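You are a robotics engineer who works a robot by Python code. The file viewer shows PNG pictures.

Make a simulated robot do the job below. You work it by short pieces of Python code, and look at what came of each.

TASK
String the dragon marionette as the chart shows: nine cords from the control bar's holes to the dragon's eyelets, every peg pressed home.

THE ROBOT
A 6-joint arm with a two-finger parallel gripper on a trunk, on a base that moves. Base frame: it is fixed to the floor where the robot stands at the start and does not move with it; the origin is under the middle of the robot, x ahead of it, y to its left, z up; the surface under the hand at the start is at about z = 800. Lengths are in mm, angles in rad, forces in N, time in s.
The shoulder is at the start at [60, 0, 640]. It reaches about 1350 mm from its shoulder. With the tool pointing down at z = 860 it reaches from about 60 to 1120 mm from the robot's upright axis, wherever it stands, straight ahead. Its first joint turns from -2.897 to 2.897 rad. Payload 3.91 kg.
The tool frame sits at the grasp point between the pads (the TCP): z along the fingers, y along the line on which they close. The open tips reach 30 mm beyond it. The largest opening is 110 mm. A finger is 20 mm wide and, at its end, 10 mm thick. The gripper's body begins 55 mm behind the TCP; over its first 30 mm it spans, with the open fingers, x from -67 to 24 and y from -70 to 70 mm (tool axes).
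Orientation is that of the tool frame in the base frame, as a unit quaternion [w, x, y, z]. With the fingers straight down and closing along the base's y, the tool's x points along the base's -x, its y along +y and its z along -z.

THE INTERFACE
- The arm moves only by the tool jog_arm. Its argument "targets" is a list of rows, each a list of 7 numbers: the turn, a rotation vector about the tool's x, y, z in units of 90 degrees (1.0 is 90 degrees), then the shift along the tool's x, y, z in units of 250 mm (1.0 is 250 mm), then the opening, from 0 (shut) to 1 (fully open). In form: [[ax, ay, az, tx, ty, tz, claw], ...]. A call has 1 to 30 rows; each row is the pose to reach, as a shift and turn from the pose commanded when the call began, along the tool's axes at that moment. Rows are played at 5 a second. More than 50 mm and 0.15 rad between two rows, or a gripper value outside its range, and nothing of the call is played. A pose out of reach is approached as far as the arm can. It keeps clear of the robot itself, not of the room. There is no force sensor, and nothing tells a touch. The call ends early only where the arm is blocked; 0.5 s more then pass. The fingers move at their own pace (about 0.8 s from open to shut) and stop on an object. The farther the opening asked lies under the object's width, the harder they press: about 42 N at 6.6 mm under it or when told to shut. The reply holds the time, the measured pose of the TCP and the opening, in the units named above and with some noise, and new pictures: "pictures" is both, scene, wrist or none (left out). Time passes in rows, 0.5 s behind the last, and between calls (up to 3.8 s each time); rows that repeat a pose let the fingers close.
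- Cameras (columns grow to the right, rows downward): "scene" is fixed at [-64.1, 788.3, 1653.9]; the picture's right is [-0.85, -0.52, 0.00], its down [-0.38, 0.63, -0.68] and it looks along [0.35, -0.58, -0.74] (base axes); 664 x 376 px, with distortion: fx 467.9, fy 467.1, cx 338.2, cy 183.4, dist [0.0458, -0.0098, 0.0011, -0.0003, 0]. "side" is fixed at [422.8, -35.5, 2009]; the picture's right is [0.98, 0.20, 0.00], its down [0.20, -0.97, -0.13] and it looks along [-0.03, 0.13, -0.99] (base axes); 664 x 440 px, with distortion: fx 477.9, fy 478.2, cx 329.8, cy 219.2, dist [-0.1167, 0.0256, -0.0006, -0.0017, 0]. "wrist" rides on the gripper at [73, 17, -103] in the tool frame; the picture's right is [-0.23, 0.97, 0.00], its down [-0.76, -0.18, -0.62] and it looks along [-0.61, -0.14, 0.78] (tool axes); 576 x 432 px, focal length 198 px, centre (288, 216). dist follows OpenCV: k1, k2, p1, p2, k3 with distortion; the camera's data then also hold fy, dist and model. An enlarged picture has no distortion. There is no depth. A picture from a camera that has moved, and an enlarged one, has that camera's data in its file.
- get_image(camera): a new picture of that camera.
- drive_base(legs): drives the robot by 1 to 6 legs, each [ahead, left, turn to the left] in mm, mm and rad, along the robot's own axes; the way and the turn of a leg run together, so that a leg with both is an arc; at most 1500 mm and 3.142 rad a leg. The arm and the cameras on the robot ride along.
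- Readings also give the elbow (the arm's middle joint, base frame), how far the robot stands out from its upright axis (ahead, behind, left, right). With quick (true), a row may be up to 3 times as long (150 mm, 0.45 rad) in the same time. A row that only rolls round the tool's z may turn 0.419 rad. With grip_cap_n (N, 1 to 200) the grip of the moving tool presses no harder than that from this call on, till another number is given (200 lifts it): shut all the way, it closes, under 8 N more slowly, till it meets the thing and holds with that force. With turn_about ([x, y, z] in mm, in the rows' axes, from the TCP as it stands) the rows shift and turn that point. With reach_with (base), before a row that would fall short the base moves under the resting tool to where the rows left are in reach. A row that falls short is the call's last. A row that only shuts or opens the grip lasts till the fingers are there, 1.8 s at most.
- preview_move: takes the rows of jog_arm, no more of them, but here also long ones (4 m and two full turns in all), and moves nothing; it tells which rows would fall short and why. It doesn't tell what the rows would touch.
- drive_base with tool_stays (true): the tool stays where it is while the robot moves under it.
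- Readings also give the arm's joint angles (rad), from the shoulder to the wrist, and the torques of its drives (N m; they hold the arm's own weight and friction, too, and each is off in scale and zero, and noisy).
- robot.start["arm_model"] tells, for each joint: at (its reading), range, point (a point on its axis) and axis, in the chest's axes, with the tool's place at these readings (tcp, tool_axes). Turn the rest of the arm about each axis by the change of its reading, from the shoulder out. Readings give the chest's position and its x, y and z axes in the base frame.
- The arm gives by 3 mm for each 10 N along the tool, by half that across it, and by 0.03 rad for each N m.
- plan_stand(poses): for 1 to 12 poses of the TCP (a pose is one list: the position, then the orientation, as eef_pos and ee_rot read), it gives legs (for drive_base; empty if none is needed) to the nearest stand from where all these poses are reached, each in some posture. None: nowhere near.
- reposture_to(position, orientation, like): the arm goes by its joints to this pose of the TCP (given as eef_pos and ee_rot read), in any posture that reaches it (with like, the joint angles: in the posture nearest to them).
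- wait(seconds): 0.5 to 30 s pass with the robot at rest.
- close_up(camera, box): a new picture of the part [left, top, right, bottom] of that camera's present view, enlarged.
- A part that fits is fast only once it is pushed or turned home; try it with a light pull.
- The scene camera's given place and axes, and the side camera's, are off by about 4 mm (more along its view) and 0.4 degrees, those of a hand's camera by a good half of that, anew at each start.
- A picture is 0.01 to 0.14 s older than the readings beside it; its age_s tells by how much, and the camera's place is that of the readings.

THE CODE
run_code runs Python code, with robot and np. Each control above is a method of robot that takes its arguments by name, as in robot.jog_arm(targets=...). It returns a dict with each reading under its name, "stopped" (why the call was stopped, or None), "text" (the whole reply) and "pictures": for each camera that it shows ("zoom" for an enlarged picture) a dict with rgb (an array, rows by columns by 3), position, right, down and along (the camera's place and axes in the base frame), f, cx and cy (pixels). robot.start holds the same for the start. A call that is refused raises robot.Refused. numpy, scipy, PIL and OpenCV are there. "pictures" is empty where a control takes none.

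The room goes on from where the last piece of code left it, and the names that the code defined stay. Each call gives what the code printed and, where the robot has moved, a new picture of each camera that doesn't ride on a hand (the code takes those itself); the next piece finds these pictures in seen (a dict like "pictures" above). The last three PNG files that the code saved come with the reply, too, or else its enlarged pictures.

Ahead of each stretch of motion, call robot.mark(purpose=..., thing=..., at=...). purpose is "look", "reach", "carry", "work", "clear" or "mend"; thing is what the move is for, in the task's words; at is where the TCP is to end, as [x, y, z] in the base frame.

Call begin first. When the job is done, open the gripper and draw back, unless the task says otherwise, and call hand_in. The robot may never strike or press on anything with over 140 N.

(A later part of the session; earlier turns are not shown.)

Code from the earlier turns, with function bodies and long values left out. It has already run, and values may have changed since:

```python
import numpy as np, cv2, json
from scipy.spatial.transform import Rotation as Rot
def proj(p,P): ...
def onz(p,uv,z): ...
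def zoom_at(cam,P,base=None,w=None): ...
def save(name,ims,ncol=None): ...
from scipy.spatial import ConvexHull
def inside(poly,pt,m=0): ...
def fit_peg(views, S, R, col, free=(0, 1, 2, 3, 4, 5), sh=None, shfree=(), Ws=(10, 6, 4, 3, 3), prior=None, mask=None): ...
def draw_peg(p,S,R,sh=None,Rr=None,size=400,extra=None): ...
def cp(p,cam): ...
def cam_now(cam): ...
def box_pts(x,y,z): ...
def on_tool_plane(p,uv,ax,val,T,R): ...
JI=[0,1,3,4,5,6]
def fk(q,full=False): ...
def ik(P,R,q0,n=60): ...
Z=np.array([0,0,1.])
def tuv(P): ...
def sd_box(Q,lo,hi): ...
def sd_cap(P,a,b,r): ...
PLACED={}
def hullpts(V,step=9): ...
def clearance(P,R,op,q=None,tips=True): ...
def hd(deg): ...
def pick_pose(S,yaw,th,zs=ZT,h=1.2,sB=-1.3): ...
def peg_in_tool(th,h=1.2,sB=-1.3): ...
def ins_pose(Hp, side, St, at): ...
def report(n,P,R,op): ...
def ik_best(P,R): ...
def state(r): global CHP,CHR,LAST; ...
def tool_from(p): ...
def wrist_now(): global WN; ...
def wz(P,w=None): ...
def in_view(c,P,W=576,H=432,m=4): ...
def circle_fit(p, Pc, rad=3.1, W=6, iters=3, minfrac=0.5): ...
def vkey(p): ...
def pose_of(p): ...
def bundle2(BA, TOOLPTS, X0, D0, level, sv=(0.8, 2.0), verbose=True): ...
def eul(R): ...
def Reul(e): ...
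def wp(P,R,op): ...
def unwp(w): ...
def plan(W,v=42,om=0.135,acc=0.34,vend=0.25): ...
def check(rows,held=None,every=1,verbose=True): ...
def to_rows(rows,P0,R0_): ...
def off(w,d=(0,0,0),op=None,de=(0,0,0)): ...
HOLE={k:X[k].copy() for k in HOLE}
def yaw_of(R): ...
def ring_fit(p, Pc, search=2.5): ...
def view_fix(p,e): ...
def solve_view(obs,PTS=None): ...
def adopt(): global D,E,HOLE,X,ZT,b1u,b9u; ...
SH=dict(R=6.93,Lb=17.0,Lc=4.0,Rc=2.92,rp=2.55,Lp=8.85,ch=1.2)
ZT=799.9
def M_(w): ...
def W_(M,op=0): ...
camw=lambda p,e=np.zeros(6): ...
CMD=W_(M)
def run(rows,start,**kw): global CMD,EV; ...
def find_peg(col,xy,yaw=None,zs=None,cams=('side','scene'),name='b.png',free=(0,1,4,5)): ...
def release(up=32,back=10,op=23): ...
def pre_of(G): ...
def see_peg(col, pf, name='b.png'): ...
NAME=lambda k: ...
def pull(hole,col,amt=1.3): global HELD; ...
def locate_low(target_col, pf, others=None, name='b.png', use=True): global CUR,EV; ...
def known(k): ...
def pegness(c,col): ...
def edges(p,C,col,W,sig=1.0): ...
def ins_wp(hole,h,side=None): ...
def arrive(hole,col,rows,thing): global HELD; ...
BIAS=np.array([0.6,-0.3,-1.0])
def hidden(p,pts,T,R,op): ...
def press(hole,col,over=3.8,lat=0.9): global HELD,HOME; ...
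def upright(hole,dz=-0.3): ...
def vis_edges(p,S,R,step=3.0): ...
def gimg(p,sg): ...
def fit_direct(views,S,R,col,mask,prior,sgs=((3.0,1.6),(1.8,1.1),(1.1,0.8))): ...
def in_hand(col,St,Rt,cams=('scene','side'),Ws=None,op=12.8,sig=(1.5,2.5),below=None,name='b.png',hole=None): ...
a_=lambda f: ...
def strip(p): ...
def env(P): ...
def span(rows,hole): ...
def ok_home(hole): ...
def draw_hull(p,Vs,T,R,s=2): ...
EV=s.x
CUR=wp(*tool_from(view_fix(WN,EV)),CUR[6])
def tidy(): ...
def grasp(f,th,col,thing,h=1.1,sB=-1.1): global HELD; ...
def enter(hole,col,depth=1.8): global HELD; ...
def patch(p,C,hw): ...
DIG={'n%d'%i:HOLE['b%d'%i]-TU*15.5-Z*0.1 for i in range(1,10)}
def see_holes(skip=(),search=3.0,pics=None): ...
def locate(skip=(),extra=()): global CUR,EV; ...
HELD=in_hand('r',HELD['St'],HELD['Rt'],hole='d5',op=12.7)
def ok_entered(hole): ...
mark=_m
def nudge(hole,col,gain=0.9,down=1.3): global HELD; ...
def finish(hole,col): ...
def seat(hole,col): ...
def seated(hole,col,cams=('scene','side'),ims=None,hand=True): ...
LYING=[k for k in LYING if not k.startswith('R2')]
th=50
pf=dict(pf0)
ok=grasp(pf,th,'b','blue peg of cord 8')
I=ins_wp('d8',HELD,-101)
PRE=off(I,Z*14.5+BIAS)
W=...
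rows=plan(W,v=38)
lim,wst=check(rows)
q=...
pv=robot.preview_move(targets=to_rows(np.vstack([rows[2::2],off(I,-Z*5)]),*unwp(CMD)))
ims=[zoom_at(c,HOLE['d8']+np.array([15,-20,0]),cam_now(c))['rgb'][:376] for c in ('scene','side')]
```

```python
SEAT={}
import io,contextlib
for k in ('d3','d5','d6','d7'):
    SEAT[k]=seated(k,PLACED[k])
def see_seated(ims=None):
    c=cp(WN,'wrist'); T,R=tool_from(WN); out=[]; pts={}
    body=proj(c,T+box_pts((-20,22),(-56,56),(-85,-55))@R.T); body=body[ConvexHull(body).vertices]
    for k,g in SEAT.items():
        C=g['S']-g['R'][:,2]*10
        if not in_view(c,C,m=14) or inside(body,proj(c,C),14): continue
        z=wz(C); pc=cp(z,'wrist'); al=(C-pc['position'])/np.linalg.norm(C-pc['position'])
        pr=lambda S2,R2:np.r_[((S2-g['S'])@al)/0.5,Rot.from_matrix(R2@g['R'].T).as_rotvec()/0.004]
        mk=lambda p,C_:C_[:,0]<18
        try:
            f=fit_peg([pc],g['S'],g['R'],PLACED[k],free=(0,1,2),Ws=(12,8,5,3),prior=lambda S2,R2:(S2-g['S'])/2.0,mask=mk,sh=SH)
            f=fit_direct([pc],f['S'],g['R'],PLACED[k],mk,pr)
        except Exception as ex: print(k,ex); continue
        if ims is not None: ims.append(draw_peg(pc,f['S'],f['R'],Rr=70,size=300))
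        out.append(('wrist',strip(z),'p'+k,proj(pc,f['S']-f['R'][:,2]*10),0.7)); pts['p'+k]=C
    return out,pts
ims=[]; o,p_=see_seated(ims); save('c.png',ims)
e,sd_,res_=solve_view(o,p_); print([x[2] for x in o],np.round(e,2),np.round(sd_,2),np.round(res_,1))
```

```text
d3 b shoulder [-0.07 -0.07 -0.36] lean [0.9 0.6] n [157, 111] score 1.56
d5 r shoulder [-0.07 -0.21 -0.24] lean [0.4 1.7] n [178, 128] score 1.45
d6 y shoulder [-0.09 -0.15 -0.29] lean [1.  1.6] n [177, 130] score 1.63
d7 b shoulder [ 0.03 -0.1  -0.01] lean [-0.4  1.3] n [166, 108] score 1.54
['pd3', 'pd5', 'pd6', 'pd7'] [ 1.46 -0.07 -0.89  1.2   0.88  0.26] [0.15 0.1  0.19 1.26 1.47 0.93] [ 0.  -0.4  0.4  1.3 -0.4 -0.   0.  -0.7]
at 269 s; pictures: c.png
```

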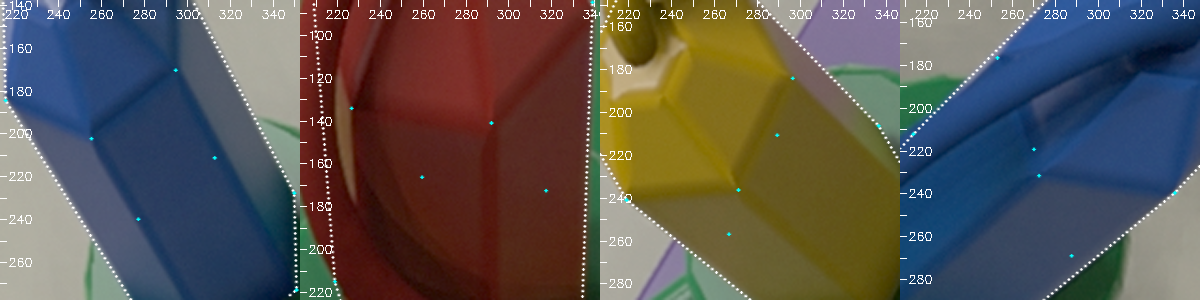

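```python
def locate(skip=(),extra=()):
    global EV,CUR
    obs=see_holes(skip); pts={**HOLE,**DIG}
    if len(obs)<4:
        o,p_=see_seated(); obs+=o; pts.update(p_)
    EV,sd_,res_=solve_view(obs,pts) if obs else (np.zeros(6),np.ones(6),np.zeros(1))
    T,R=tool_from(view_fix(WN,EV)); CUR=wp(T,R,CUR[6])
    print('marks',' '.join(o[2] for o in obs),'e',np.round(EV,1),'sd',np.round(sd_[:3],2),'res %.2f'%abs(res_).max())
    return obs
locate(('d8',)); print('pose - cmd',np.round(CUR-CMD,2))
HELD=in_hand('b',HELD['St'],HELD['Rt'],hole='d8',op=12.9)
a=HELD['Rt'][:,2]; print('gap',(HELD['St']-[-10,0,30])@a)
```

```text
marks pd3 pd5 pd6 pd7 e [ 1.5 -0.1 -0.9  1.3  0.8  0.2] sd [0.15 0.1  0.19] res 1.30
pose - cmd [-1.61 -0.63  0.27 -0.14 -0.32 -0.25  0.  ]
in hand [-3.42 -0.18 36.62] along 30.10 tilt 40.4 ay -0.001 n [197, 126] scores [np.float64(1.39), np.float64(1.39)] spread 0.02
shoulder-hole [-1.06 -0.7  13.27] tip-hole [-1.11 -0.75  4.42] lean deg [-0.3 -0.4]
gap 0.7752958909149762
at 269 s; pictures: b.png
```

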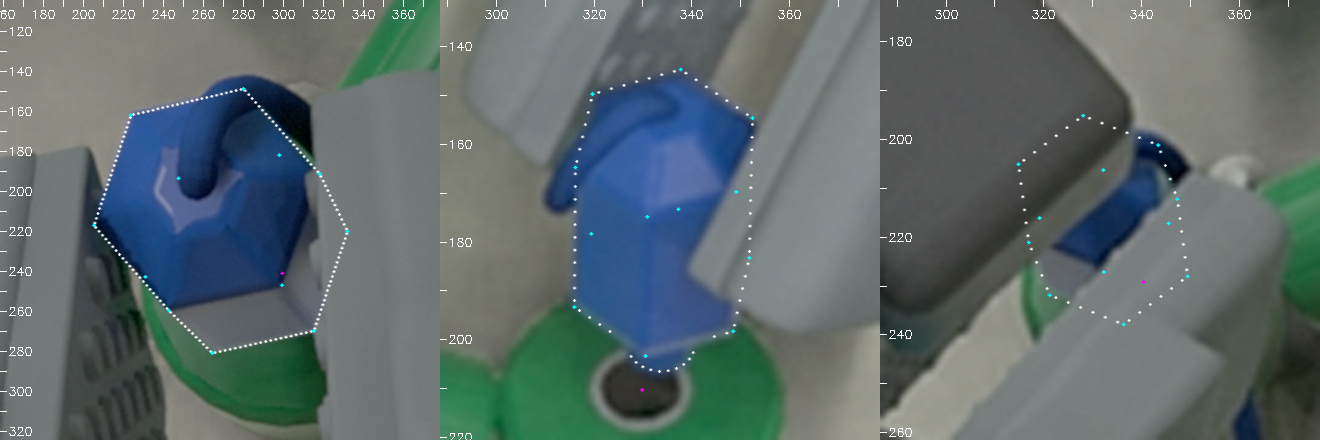

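```python
enter('d8','b'); print(ok_entered('d8'))
ims=[zoom_at(c,HOLE['d8']+np.array([5,-10,0]),cam_now(c))['rgb'][:376] for c in ('scene','side')]; save('c.png',ims)
```

```text
t 269.4 open 12.6 cam pose - aim [-2.29  0.03  0.75 -0.04  0.22 -0.21] reading - cam [1.6 0.1 1.2]
marks pd3 pd5 pd6 pd7 e [ 1.2 -0.4 -0.1  1.4  1.3  1.2] sd [0.15 0.1  0.18] res 2.97
pose - cmd [-1.18 -0.33  0.64 -0.05  0.28 -0.33  0.  ] expected [-0.97  0.02  0.77]
in hand [-3.29 -0.18 36.59] along 30.16 tilt 40.0 ay -0.003 n [197, 118] scores [np.float64(1.42), np.float64(1.42), np.float64(1.42)] spread 0.01
shoulder-hole [-0.19 -0.24  7.01] tip-hole [-0.21 -0.1  -1.84] lean deg [-0.1  0.9]
[0.6, 9.3, -0.34, -17.61, 0.25, 0.23, -0.1]
entered True
True
at 269 s; pictures: scene, side, b.png, c.png
```

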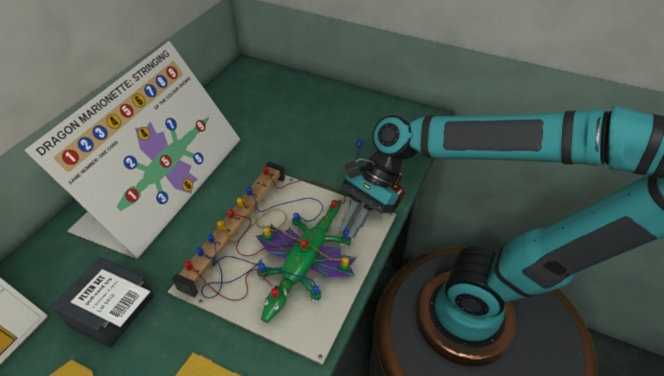

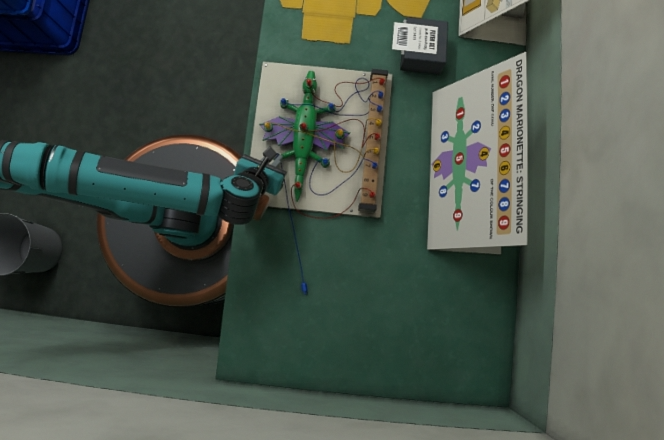

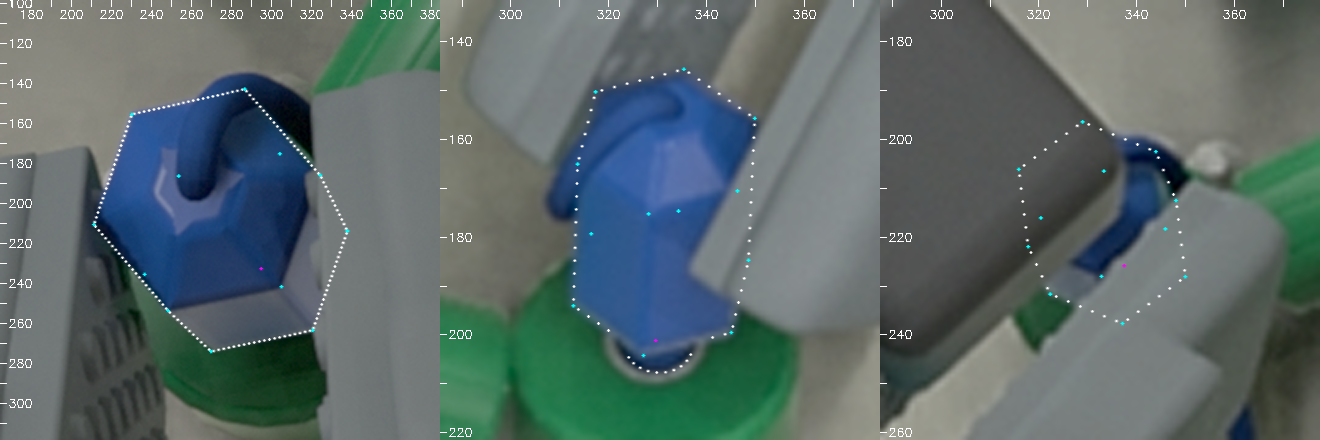

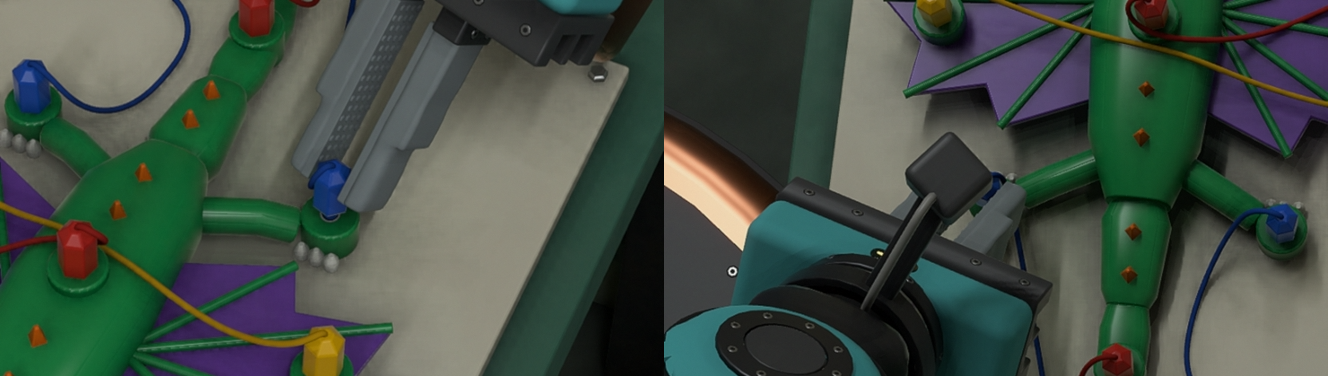

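```python
ok=finish('d8','b'); print(ok)
```

```text
entered True
--press
shift [0.14 0.39 0.  ]
t 270.3 open 12.6 cam pose - aim [-1.5  -0.45  4.57 -0.11  0.43 -0.31] reading - cam [ 0.1 -0.5  0.9]
marks pd3 pd6 pd7 e [ 0.3 -0.2  0.4  2.3 -1.   1. ] sd [0.19 0.11 0.17] res 0.25
pose - cmd [-1.21 -0.57  5.02 -0.03  0.57 -0.27  0.  ]
in hand [-3.17 -0.17 36.34] along 29.87 tilt 40.0 ay -0.000 n [198, 114] scores [np.float64(1.47), np.float64(1.47), np.float64(1.47)] spread 0.03
shoulder-hole [-0.07 -0.15  0.01] tip-hole [-0.05  0.02 -8.84] lean deg [0.1 1.1]
[1.67, 11.06, -0.52, -12.21, -1.38, -0.06, -0.11]
home True
--pull
t 271.0 open 12.6 cam pose - aim [-2.2   0.75 -1.23 -0.13 -0.03 -0.38] reading - cam [ 0.8 -1.6  0.4]
marks pd3 pd6 pd7 e [ 1.  -1.3 -0.1  2.  -0.7  0.5] sd [0.19 0.11 0.17] res 0.21
pose - cmd [-1.17 -0.5  -1.32 -0.09  0.09 -0.35  0.  ] rise [ 0.03  0.06 -0.02]
in hand [-3.11 -0.15 36.24] along 29.74 tilt 40.0 ay -0.001 n [199, 114] scores [np.float64(1.46), np.float64(1.46), np.float64(1.46)] spread 0.02
shoulder-hole [-0.03 -0.13  0.12] tip-hole [-0.04 -0.04 -8.73] lean deg [-0.1  0.6]
[0.81, 6.88, 0.38, -21.91, 1.41, 0.1, -0.25]
home False
False
at 271 s; pictures: scene, side, b.png
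```

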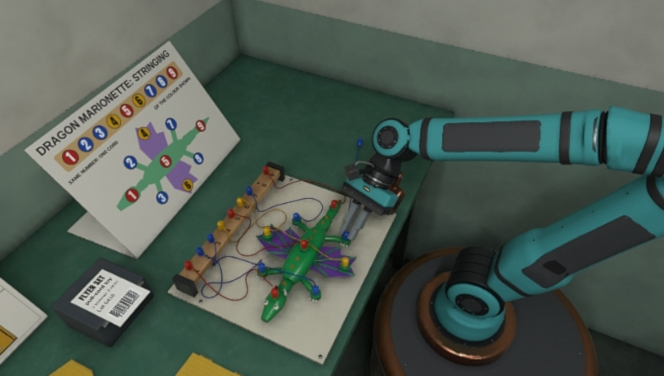

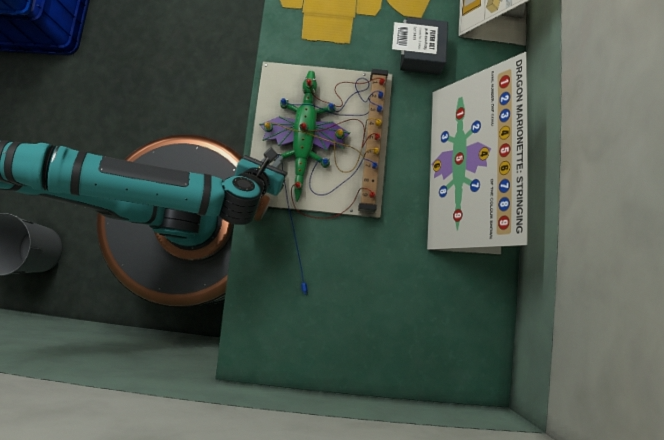

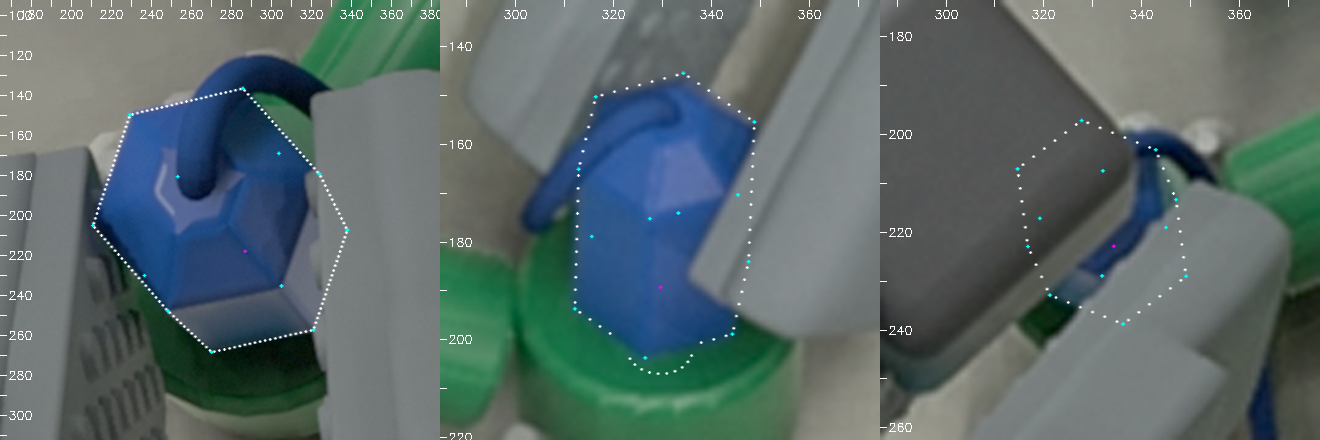

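```python
print({k:np.round(HOLE[k],2) for k in ('d2','d3','d7','d8')})
ims=[]
for k in ('d2','d3','d7','d8'):
    zs=[]
    for i in range(2):
        with contextlib.redirect_stdout(io.StringIO()): g=seated(k,'b',cams=('scene',),ims=ims if i==0 else None)
        zs.append(g['S'][2])
    print(k,'shoulder z',np.round(zs,2),'- hole',np.round(np.array(zs)-HOLE[k][2],2))
save('c.png',ims)
```

```text
{'d2': array([341.17, 406.93, 821.89]), 'd3': array([217.83, 393.67, 821.7 ]), 'd7': array([357.01, 259.78, 821.87]), 'd8': array([233.66, 246.39, 821.55])}
d2 shoulder z [821.49 821.39] - hole [-0.39 -0.5 ]
d3 shoulder z [821.68 821.46] - hole [-0.02 -0.24]
d7 shoulder z [821.69 821.68] - hole [-0.18 -0.19]
d8 shoulder z [821.57 821.69] - hole [0.02 0.13]
at 271 s; pictures: c.png
```

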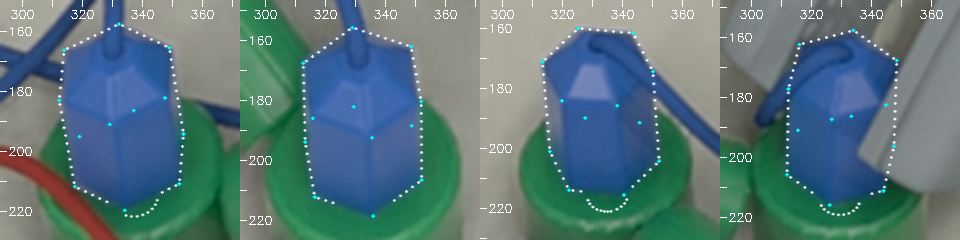

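```python
PLACED['d8']='b'
pf=find_peg('b',onz(cam_now('side'),(304,289),806),cams=('side','scene'))
th=48
G=wp(*pick_pose(pf['S'],yaw_of(pf['R']),th,ZT,h=1.2),27); PRE=pre_of(G); report('pick',*unwp(G),27)
w0,w1=release(back=10,op=22)
W=[w0,off(w1,Z*40),np.r_[290,100,955,(CMD[3]+G[3])/2,5,0,27],off(PRE,Z*70-hd(G[3])*12,de=(0,8,0)),PRE]
rows=np.vstack([w0,plan(W)]); lim,wst=check(rows); print(wst); print(np.round(rows[::2],0))
```

```text
peg [374.2 -67.9 805.9] yaw -68.7 pitch -0.0 n [59, 48] rms 0.35
pick [-0.09 -0.29  2.43 -1.01  1.01  1.86] lim 0.13 [(1.2, 'tip', 'table'), (15.9, 'finger', 'table'), (25.9, 'cam', 'board'), (47.7, 'body', 'table')]
rows 17 lim 0.06 dq 0.16 q6 1.04 end q [-0.11 -0.31  2.41 -0.98  1.04  1.83] [(2.8, 'tip', 'pegs', 0), (9.6, 'block', 'board', 0), (12.5, 'finger', 'pegs', 0), (37.9, 'cam', 'board', 16)]
{'body': (43.1, 'pegs', 0), 'block': (9.6, 'board', 0), 'hinge': (60.2, 'board', 0), 'cam': (37.9, 'board', 16), 'tip': (2.8, 'pegs', 0), 'finger': (12.5, 'pegs', 0), 'wrist': (85.1, 'pegs', 16), 'fore': (103.2, 'pegs', 16), 'upper': (164.8, 'table', 16)}
[[ 235.  248.  826. -101.   41.    0.   22.]
 [ 237.  237.  866. -100.   39.    0.   22.]
 [ 255.  186.  919.  -95.   27.    0.   24.]
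 [ 277.  133.  937.  -89.   13.    0.   26.]
 [ 300.   83.  939.  -83.   -1.    0.   27.]
 [ 324.   35.  927.  -78.  -15.    0.   27.]
 [ 347.  -11.  902.  -73.  -29.    0.   27.]
 [ 366.  -49.  853.  -69.  -43.    0.   27.]
 [ 371.  -58.  821.  -69.  -48.    0.   27.]]
at 271 s; pictures: b.png
```

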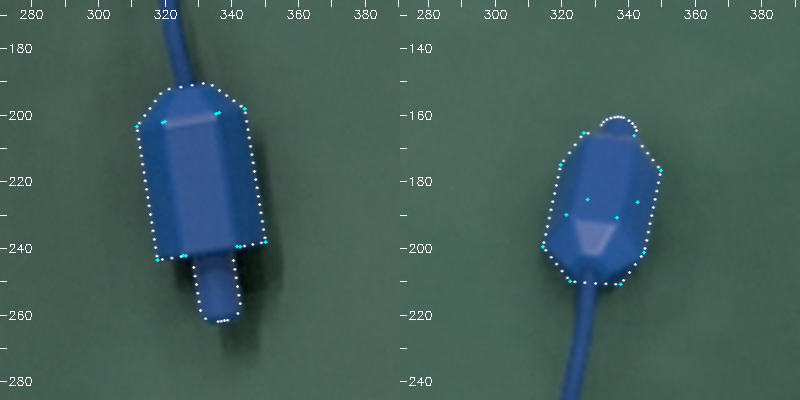

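```python
mark('reach','free blue peg of cord 8',PRE); r=run(rows,CMD); print(r['stopped']); f=locate_low('b',pf)
ims=[]; g=seated('d8','b',ims=ims); print(g['S']); save('c.png',ims)
```

```text
t 275.4 open 26.3 cam pose - aim [-0.6   1.07  1.36  0.29 -0.07 -0.26] reading - cam [ 0.2 -0.1 -1.1]
None
used ['t'] e0 [ 0.1 -0.3 -0.6] e [ 0.8 -0.2 -0.5  0.7 -1.  -0.3] res [ 0.2 -0. ]
seen - map [-0.36  0.81  0.34] yaw -69.1 n 122 rms 0.41 pose - cmd [ 0.2  0.9  0.9  0.2 -0.1 -0.2  0. ]
d8 b shoulder [-0.02 -0.06 -0.16] lean [-0.   0.7] n [142, 111] score 1.49
[233.646 246.324 821.391]
at 275 s; pictures: scene, side, b.png, c.png
```

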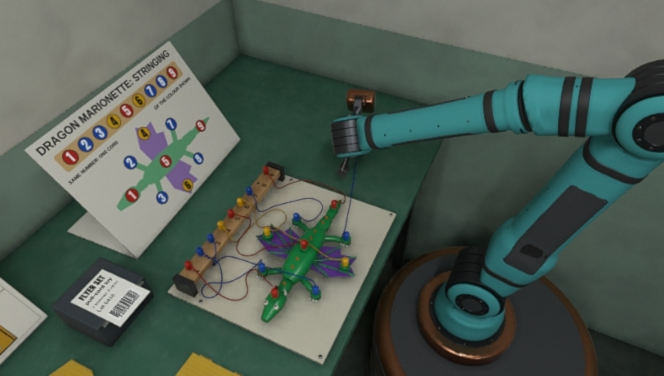

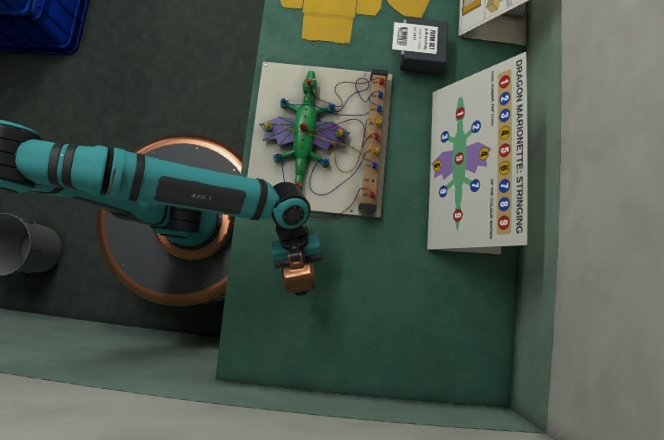

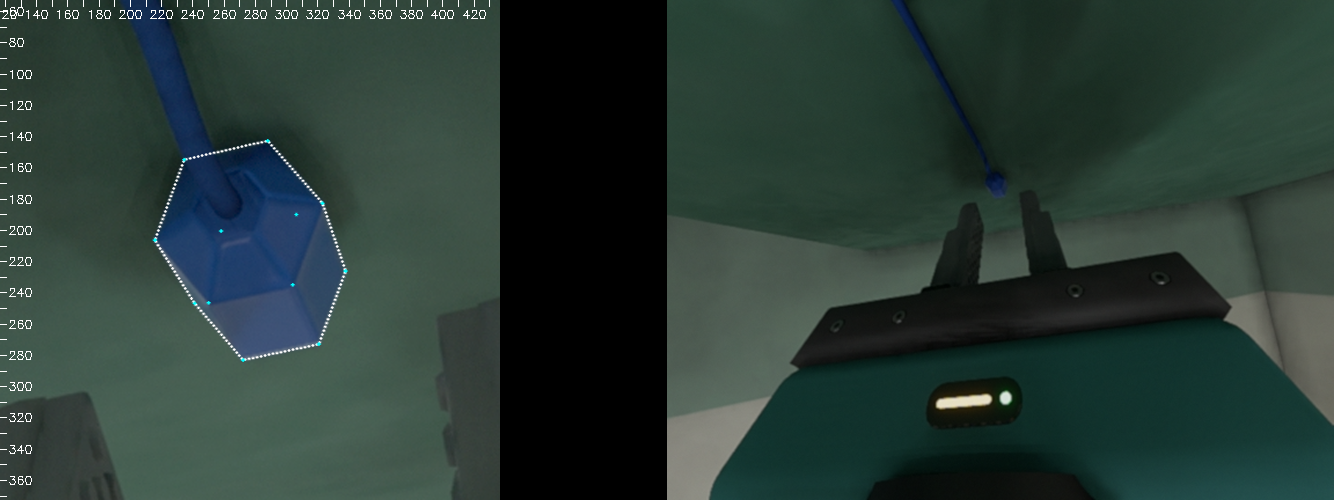

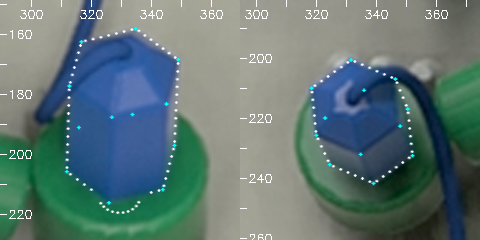

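```python
ok=grasp(pf,th,'b','free blue peg of cord 8'); print(ok)
from scipy.optimize import brentq
def caten(A,B,L=354,n=80):
    d=np.linalg.norm((B-A)[:2]); h=B[2]-A[2]; r=np.sqrt(L*L-h*h)/d
    u=brentq(lambda u:np.sinh(u)/u-r,1e-4,20); a=d/2/u; x0=d/2-a*np.arctanh(h/L); x=np.linspace(0,d,n)
    z=a*(np.cosh((x-x0)/a)-np.cosh(x0/a)); return np.c_[A[:2]+np.outer(x/d,(B-A)[:2]),A[2]+z]
def cordtop(w): P,R=unwp(w); return P+R@(HELD['St']-HELD['Rt'][:,2]*21)
I=ins_wp('b8',HELD,-14); PRE=off(I,Z*14.5+BIAS)
W=[CMD,off(CMD,Z*75-hd(CMD[3])*12,de=(0,6,0)),np.r_[365,10,1020,-58,-20,0,0],np.r_[385,150,1125,-40,10,0,0],np.r_[455,238,1040,-22,32,0,0],off(PRE,Z*70),PRE]
rows=plan(W,v=36); lim,wst=check(rows); print(wst); print(span(rows,'d8'))
for w in rows:
    C=caten(HOLE['d8']+Z*22,cordtop(w)); dd=np.linalg.norm(C[:,:2]-HOLE['d9'][:2],axis=1); i=dd.argmin()
    print(np.round(w[:5]),'d9: side %.0f, z %.0f'%(dd[i],C[i,2]),'low %.0f'%C[:,2].min())
```

```text
t 277.0 open 12.2 cam pose - aim [ 0.24 -1.33  1.48  0.29 -0.14 -0.2 ] reading - cam [-1.3 -0.3 -1.4]
in hand [-2.91 -0.2  36.67] along 28.95 tilt 42.6 ay -0.013 n [193] scores [np.float64(1.22), np.float64(1.22)] spread 0.29
planned [-3.33 -0.   37.48] finger corner to shoulder 0.1 tip past the axis 5.0
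False
rows 23 lim 0.03 dq 0.13 q6 1.01 end q [-0.18  0.23  1.74  0.29  1.86  0.4 ] [(11.6, 'tip', 'table', 0), (20.1, 'finger', 'pegs', 22), (20.8, 'block', 'chart', 22), (32.5, 'hinge', 'chart', 22)]
{'body': (59.2, 'table', 0), 'block': (20.8, 'chart', 22), 'hinge': (32.5, 'chart', 22), 'cam': (37.0, 'board', 0), 'tip': (11.6, 'table', 0), 'finger': (20.1, 'pegs', 22), 'wrist': (50.2, 'chart', 22), 'fore': (68.2, 'chart', 22), 'upper': (84.8, 'table', 22)}
[322. 317. 311. 306. 304. 305. 306. 309. 312. 317. 323. 327. 327. 322. 314. 306. 297. 287. 277. 267. 260. 256. 254.]
[372. -63. 815. -69. -47.] d9: side 38, z 785 low 765
[371. -59. 838. -68. -45.] d9: side 38, z 788 low 772
[369. -51. 870. -68. -42.] d9: side 37, z 791 low 783
[368. -41. 902. -66. -38.] d9: side 37, z 798 low 793
[367. -29. 934. -64. -33.] d9: side 35, z 805 low 803
[366. -14. 965. -62. -28.] d9: side 34, z 813 low 813
[367.   4. 995. -59. -23.] d9: side 31, z 822 low 821
[ 368.   25. 1022.  -56.  -18.] d9: side 28, z 831 low 827
[ 371.   49. 1047.  -53.  -12.] d9: side 22, z 843 low 833
[ 374.   75. 1069.  -50.   -6.] d9: side 15, z 856 low 837
[ 379.  104. 1088.  -46.    0.] d9: side 5, z 874 low 841
[ 387.  132. 1099.  -42.    6.] d9: side 8, z 886 low 842
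[ 398.  159. 1101.  -38.   12.] d9: side 22, z 886 low 842
[ 412.  183. 1091.  -33.   18.] d9: side 35, z 871 low 840
[ 428.  204. 1072.  -29.   24.] d9: side 46, z 850 low 836
[ 444.  221. 1048.  -25.   29.] d9: side 52, z 835 low 830
[ 457.  232. 1021.  -21.   33.] d9: side 56, z 822 low 821
[468. 235. 991. -18.  37.] d9: side 58, z 810 low 810
[476. 234. 959. -16.  40.] d9: side 57, z 798 low 797
[480. 233. 925. -15.  42.] d9: side 57, z 786 low 782
[483. 232. 894. -14.  42.] d9: side 57, z 774 low 766
[483. 232. 873. -14.  43.] d9: side 57, z 766 low 756
[483. 232. 865. -14.  43.] d9: side 57, z 763 low 752
at 277 s; pictures: scene, side, b.png
```

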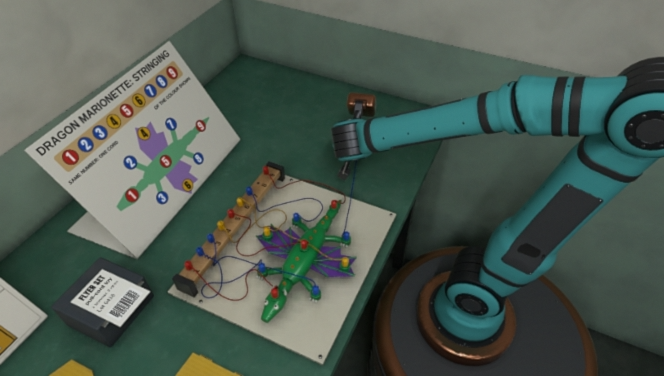

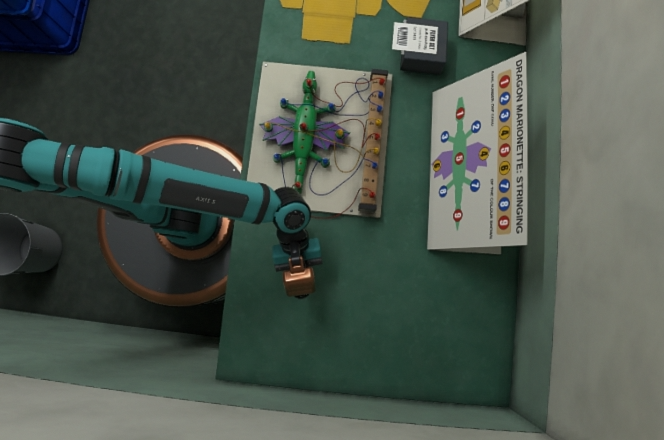

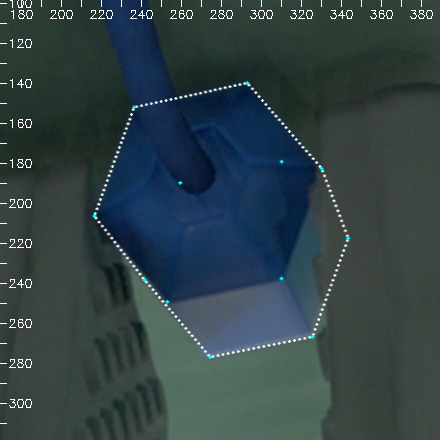

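```python
H0=HELD
for i in range(3):
    h=in_hand('b',H0['St'],H0['Rt'],cams=(),sig=(1.5,1.5),op=12.5,name=None); print('   gap %.2f'%((h['St']-[-10,0,30])@h['Rt'][:,2]))
ims=[zoom_at(c,pf['S'],cam_now(c))['rgb'][:376] for c in ('scene','side')]; save('c.png',ims)
W=[CMD,off(CMD,Z*75-hd(CMD[3])*12,de=(0,5,0)),np.r_[365,10,1020,-58,-24,0,0],np.r_[385,150,1122,-40,2,0,0],np.r_[455,238,1035,-22,24,0,0],off(PRE,Z*70,de=(0,-3,0)),PRE]
rows=plan(W,v=36); lim,wst=check(rows); print(wst); print(span(rows,'d8'))
q=np.array(LAST['joint angles'])
for w in rows[::2]:
    q,e=ik(*unwp(w),q); print(np.round(w[:5]),np.round(q[JI],2))
```

```text
in hand [-2.06  0.06 35.24] along 27.48 tilt 42.2 ay -0.007 n [203] scores [np.float64(1.26), np.float64(1.26)] spread 0.34
   gap -1.45
in hand [-2.12  0.05 35.36] along 27.60 tilt 42.2 ay -0.008 n [203] scores [np.float64(1.27), np.float64(1.27)] spread 0.13
   gap -1.33
in hand [-2.14  0.02 35.4 ] along 27.64 tilt 42.2 ay -0.008 n [203] scores [np.float64(1.28), np.float64(1.27)] spread 0.44
   gap -1.29
rows 22 lim 0.09 dq 0.12 q6 1.02 end q [-0.18  0.23  1.74  0.29  1.86  0.4 ] [(12.0, 'tip', 'table', 0), (20.1, 'finger', 'pegs', 21), (20.8, 'block', 'chart', 21), (32.5, 'hinge', 'chart', 21)]
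{'body': (59.5, 'table', 0), 'block': (20.8, 'chart', 21), 'hinge': (32.5, 'chart', 21), 'cam': (37.0, 'board', 0), 'tip': (12.0, 'table', 0), 'finger': (20.1, 'pegs', 21), 'wrist': (50.2, 'chart', 21), 'fore': (68.2, 'chart', 21), 'upper': (84.8, 'table', 21)}
[322. 317. 310. 306. 304. 304. 306. 308. 312. 316. 321. 323. 319. 311. 303. 294. 285. 276. 267. 259. 256. 254.]
[372. -63. 816. -69. -47.] [-0.09 -0.31  2.42 -0.98  1.02  1.82]
[369. -50. 873. -68. -42.] [-0.08 -0.36  2.32 -0.81  1.09  1.62]
[367. -26. 939. -64. -35.] [-0.08 -0.4   2.18 -0.61  1.18  1.38]
[ 367.    9. 1001.  -59.  -26.] [-0.07 -0.39  2.03 -0.41  1.32  1.16]
[ 372.   58. 1053.  -52.  -15.] [-0.1  -0.35  1.88 -0.22  1.47  1.01]
[ 382.  117. 1092.  -44.   -4.] [-0.14 -0.27  1.73 -0.05  1.64  0.9 ]
[ 407.  175. 1092.  -35.    8.] [-0.17 -0.16  1.64  0.1   1.77  0.79]
[ 440.  217. 1051.  -26.   20.] [-0.2  -0.03  1.61  0.21  1.83  0.67]
[467. 235. 993. -19.  31.] [-0.2   0.08  1.62  0.27  1.9   0.55]
[480. 233. 926. -15.  39.] [-0.18  0.17  1.67  0.29  1.91  0.45]
[483. 232. 873. -14.  42.] [-0.18  0.22  1.73  0.29  1.87  0.41]
at 277 s; pictures: c.png
```

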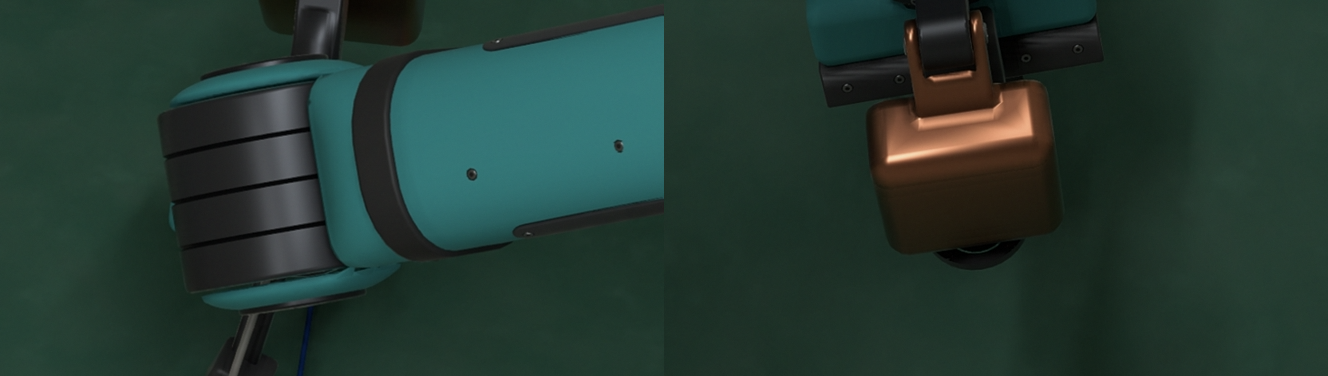

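```python
arrive('b8','b',rows,'blue peg of cord 8 to bar hole 8')
print('gap %.2f'%((HELD['St']-[-10,0,30])@HELD['Rt'][:,2]))
ims=[zoom_at(c,HOLE['b8']+np.array([-20,0,0]),cam_now(c))['rgb'][:376] for c in ('scene','side')]; save('c.png',ims)
```

```text
t 282.6 open 12.2 cam pose - aim [ 0.13  2.57  0.88 -0.26  0.28 -0.21] reading - cam [ 0.5 -3.   0.9]
marks n3 n6 pd7 e [ 0.8 -2.   0.6 -1.5  0.6 -1. ] sd [0.18 0.15 0.35] res 0.24
pose - cmd [ 0.88  0.57  1.51 -0.41  0.29 -0.33  0.  ]
in hand [-2.79 -0.19 36.88] along 29.27 tilt 42.0 ay -0.008 n [198, 136] scores [np.float64(1.39), np.float64(1.4)] spread 0.03
shoulder-hole [ 1.22  0.23 14.94] tip-hole [1.05 0.16 6.09] lean deg [-1.1 -0.5]
[0.62, -36.03, 0.23, -18.69, 0.24, 1.11, -0.08]
gap 0.29
at 283 s; pictures: scene, side, b.png, a.png, c.png
```

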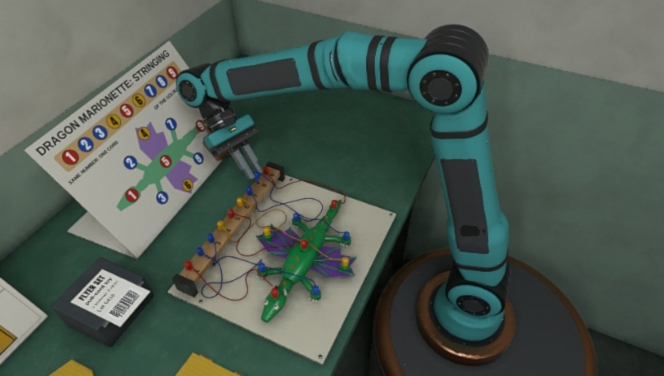

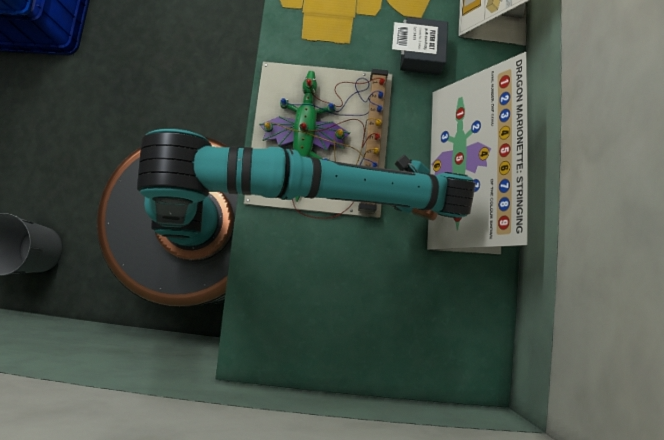

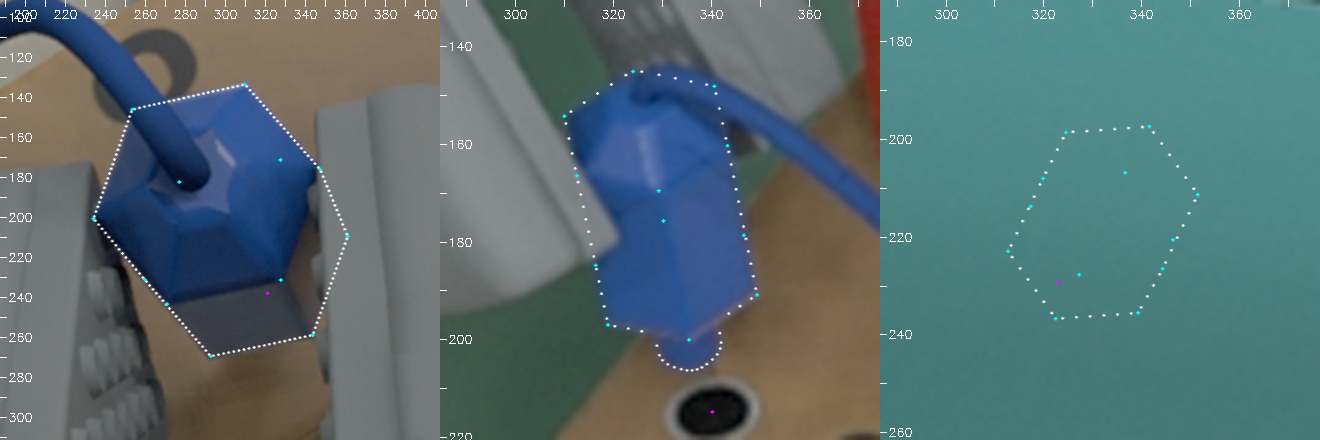

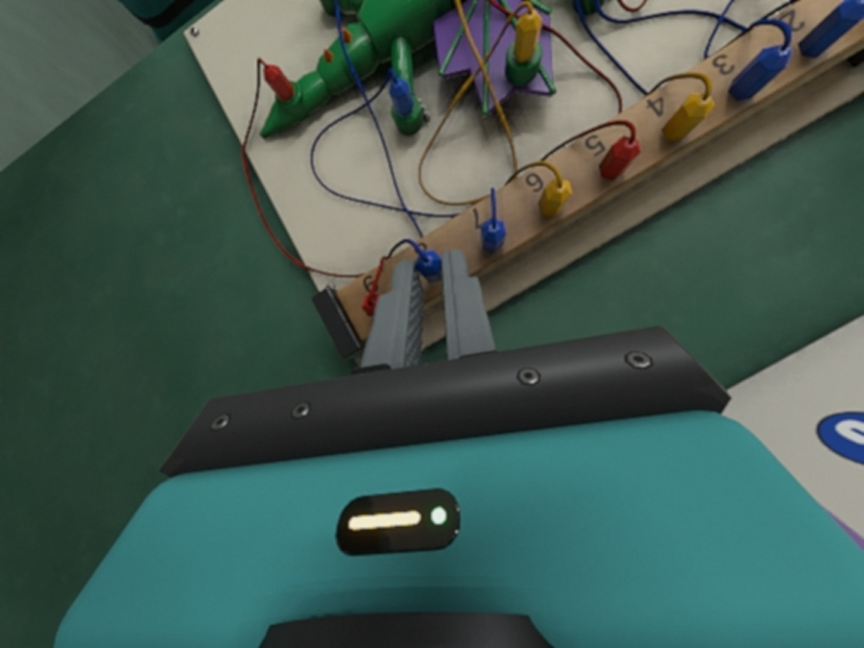

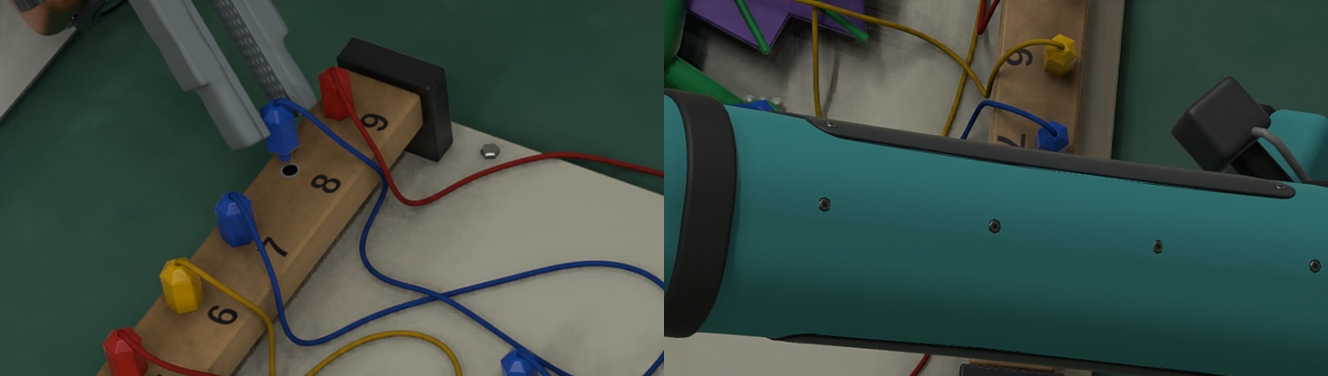

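```python
for k in ('b4','b5','b6'): SEAT[k]=seated(k,PLACED[k])
locate(('b8',)); HELD=in_hand('b',HELD['St'],HELD['Rt'],hole='b8',op=12.5,cams=('scene',),name=None)
I=ins_wp('b8',HELD); report('in',*unwp(off(I,-Z*2)),12.2); report('open',*unwp(I),20)
ok=seat('b8','b'); print(ok); print('gap %.2f'%((HELD['St']-[-10,0,30])@HELD['Rt'][:,2]))
```

```text
b4 y shoulder [-0.04 -0.13  0.2 ] lean [-0.8 -0. ] n [174, 112] score 1.35
b5 r shoulder [-0.03  0.02 -0.36] lean [ 0.3 -0.3] n [169, 114] score 1.40
b6 y shoulder [-0.07 -0.    0.07] lean [ 0.2 -0.8] n [166, 127] score 1.35
marks n3 n6 pd7 pb4 pb5 pb6 e [ 0.6 -2.   1.  -2.3 -1.6 -1.1] sd [0.16 0.11 0.34] res 3.76
in hand [-2.91 -0.18 37.07] along 29.49 tilt 42.0 ay -0.007 n [197, 137] scores [np.float64(1.4), np.float64(1.39)] spread 0.05
shoulder-hole [ 1.12  0.24 15.03] tip-hole [0.97 0.17 6.19] lean deg [-0.9 -0.5]
in [-0.18  0.22  1.76  0.29  1.83  0.4 ] lim 0.18 [(-2.2, 'tip', 'bar'), (8.4, 'finger', 'pegs'), (14.8, 'block', 'chart'), (27.3, 'hinge', 'chart')]
open [-0.18  0.22  1.76  0.29  1.83  0.4 ] lim 0.17 [(-0.2, 'tip', 'bar'), (6.0, 'finger', 'pegs'), (15.8, 'block', 'chart'), (28.3, 'hinge', 'chart')]
--enter
t 283.5 open 12.2 cam pose - aim [-0.68  0.51  0.26  0.04  0.33 -0.26] reading - cam [0.5 0.2 0. ]
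marks n3 n6 pd7 pb4 pb5 pb6 e [ 0.9  0.   1.6 -2.8 -0.3 -2.1] sd [0.15 0.11 0.32] res 3.70
pose - cmd [ 0.21  0.52  1.86 -0.21  0.28 -0.46  0.  ] expected [-0.    0.5   1.39]
in hand [-2.83 -0.17 37.1 ] along 29.67 tilt 41.5 ay -0.008 n [194, 119] scores [np.float64(1.32), np.float64(1.32), np.float64(1.32)] spread 0.05
shoulder-hole [0.13 0.08 7.55] tip-hole [-0.    0.01 -1.3 ] lean deg [-0.9 -0.5]
[0.49, -34.66, 0.22, -18.29, -0.05, 0.61, -0.1]
entered True
--press
shift [-0.28 -0.16  0.  ]
t 284.6 open 12.2 cam pose - aim [-0.75  0.09  5.76  0.06  0.2  -0.04] reading - cam [ 0.5 -0.7 -0.5]
marks n3 n6 pd7 pb4 pb5 pb6 e [ 1.1  0.5  0.2 -2.3 -2.  -0.7] sd [0.14 0.11 0.31] res 3.94
pose - cmd [ 0.42  0.55  5.9  -0.06  0.05 -0.17  0.  ]
in hand [-2.86 -0.26 37.09] along 29.66 tilt 41.5 ay -0.014 n [195, 119] scores [np.float64(1.35), np.float64(1.34), np.float64(1.34)] spread 0.05
shoulder-hole [ 0.08 -0.13  0.14] tip-hole [-0.01 -0.23 -8.71] lean deg [-0.6 -0.6]
[2.34, -28.75, -0.39, -12.61, -1.15, -0.71, -0.07]
home False
False
gap 0.58
at 285 s; pictures: scene, side, b.png
```

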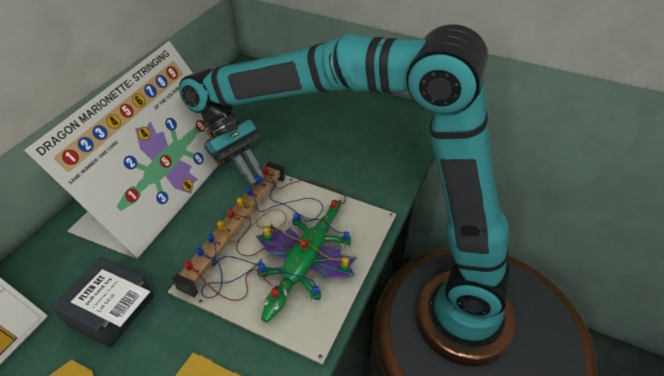

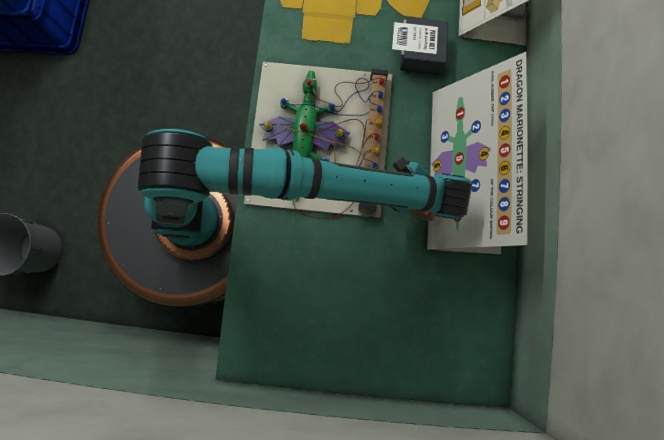

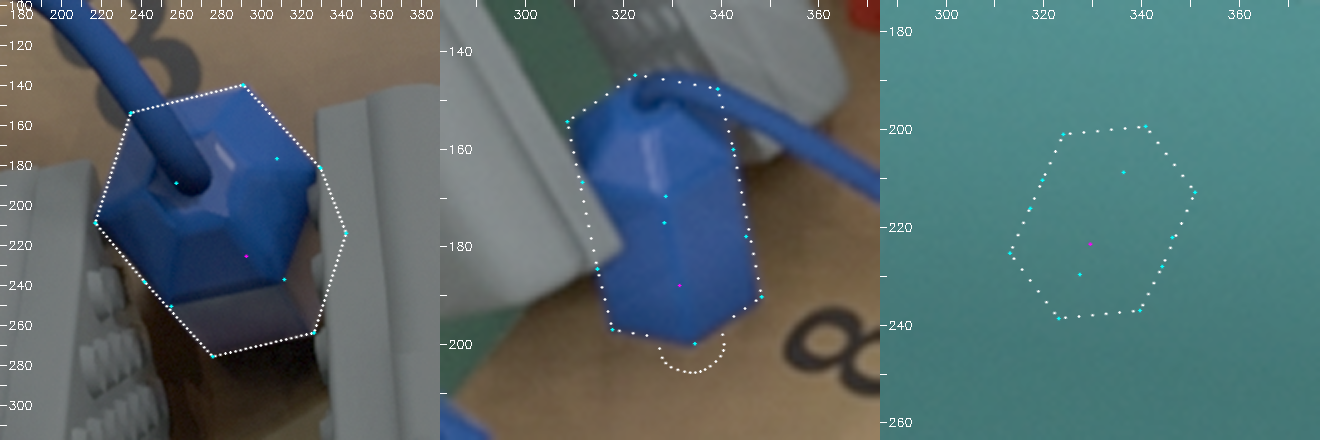

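```python
print({k:np.round(HOLE[k][2],2) for k in HOLE if k[0]=='b'})
ims=[]
for k in ('b2','b3','b7','b8'):
    zs=[]
    for i in range(3):
        with contextlib.redirect_stdout(io.StringIO()): g=seated(k,'b',cams=('scene',),ims=ims if i==0 else None)
        zs.append(g['S'][2])
    print(k,'shoulder z',np.round(zs,2),'- hole',np.round(np.array(zs)-HOLE[k][2],2),np.round(g['S'][:2]-HOLE[k][:2],2))
save('c.png',ims)
```

```text
{'b1': np.float64(847.99), 'b2': np.float64(847.99), 'b3': np.float64(848.03), 'b4': np.float64(847.99), 'b5': np.float64(847.99), 'b6': np.float64(848.05), 'b7': np.float64(847.97), 'b8': np.float64(847.89), 'b9': np.float64(847.95)}
b2 shoulder z [848.17 848.26 848.27] - hole [0.18 0.28 0.29] [-0.12  0.02]
b3 shoulder z [847.73 847.75 847.65] - hole [-0.3  -0.28 -0.38] [0.08 0.02]
b7 shoulder z [847.93 847.79 847.97] - hole [-0.04 -0.17  0.  ] [-0.02 -0.04]
b8 shoulder z [847.88 847.88 847.96] - hole [-0.01 -0.01  0.07] [0.05 0.05]
at 285 s; pictures: c.png
```

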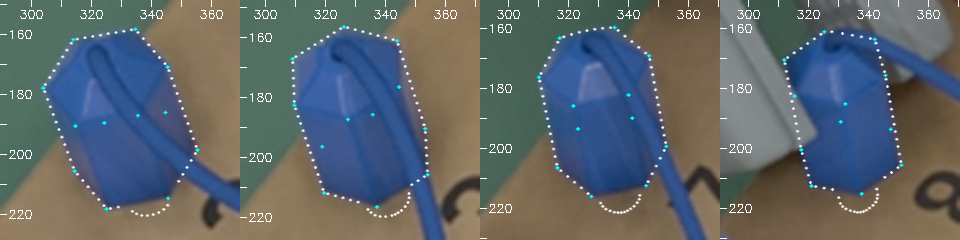

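```python
pull('b8','b')
```

```text
t 285.2 open 12.2 cam pose - aim [-0.67  1.65 -2.31  0.06 -0.33  0.05] reading - cam [ 0.4 -2.3  0.3]
marks n3 n6 pd7 pb4 pb5 pb6 e [ 0.9 -1.   1.  -1.8 -0.2 -1.7] sd [0.14 0.11 0.3 ] res 3.73
pose - cmd [ 0.28  0.6  -1.35 -0.12 -0.36 -0.09  0.  ] rise [-0.15  0.05 -0.05]
in hand [-2.77 -0.17 36.98] along 29.48 tilt 41.6 ay -0.004 n [199, 119] scores [np.float64(1.35), np.float64(1.36), np.float64(1.35)] spread 0.07
shoulder-hole [-0.01 -0.    0.23] tip-hole [-0.   -0.03 -8.62] lean deg [ 0.  -0.2]
[2.14, -39.89, -0.48, -20.79, -0.19, 2.24, -0.02]
at 285 s; pictures: scene, side, b.png
```

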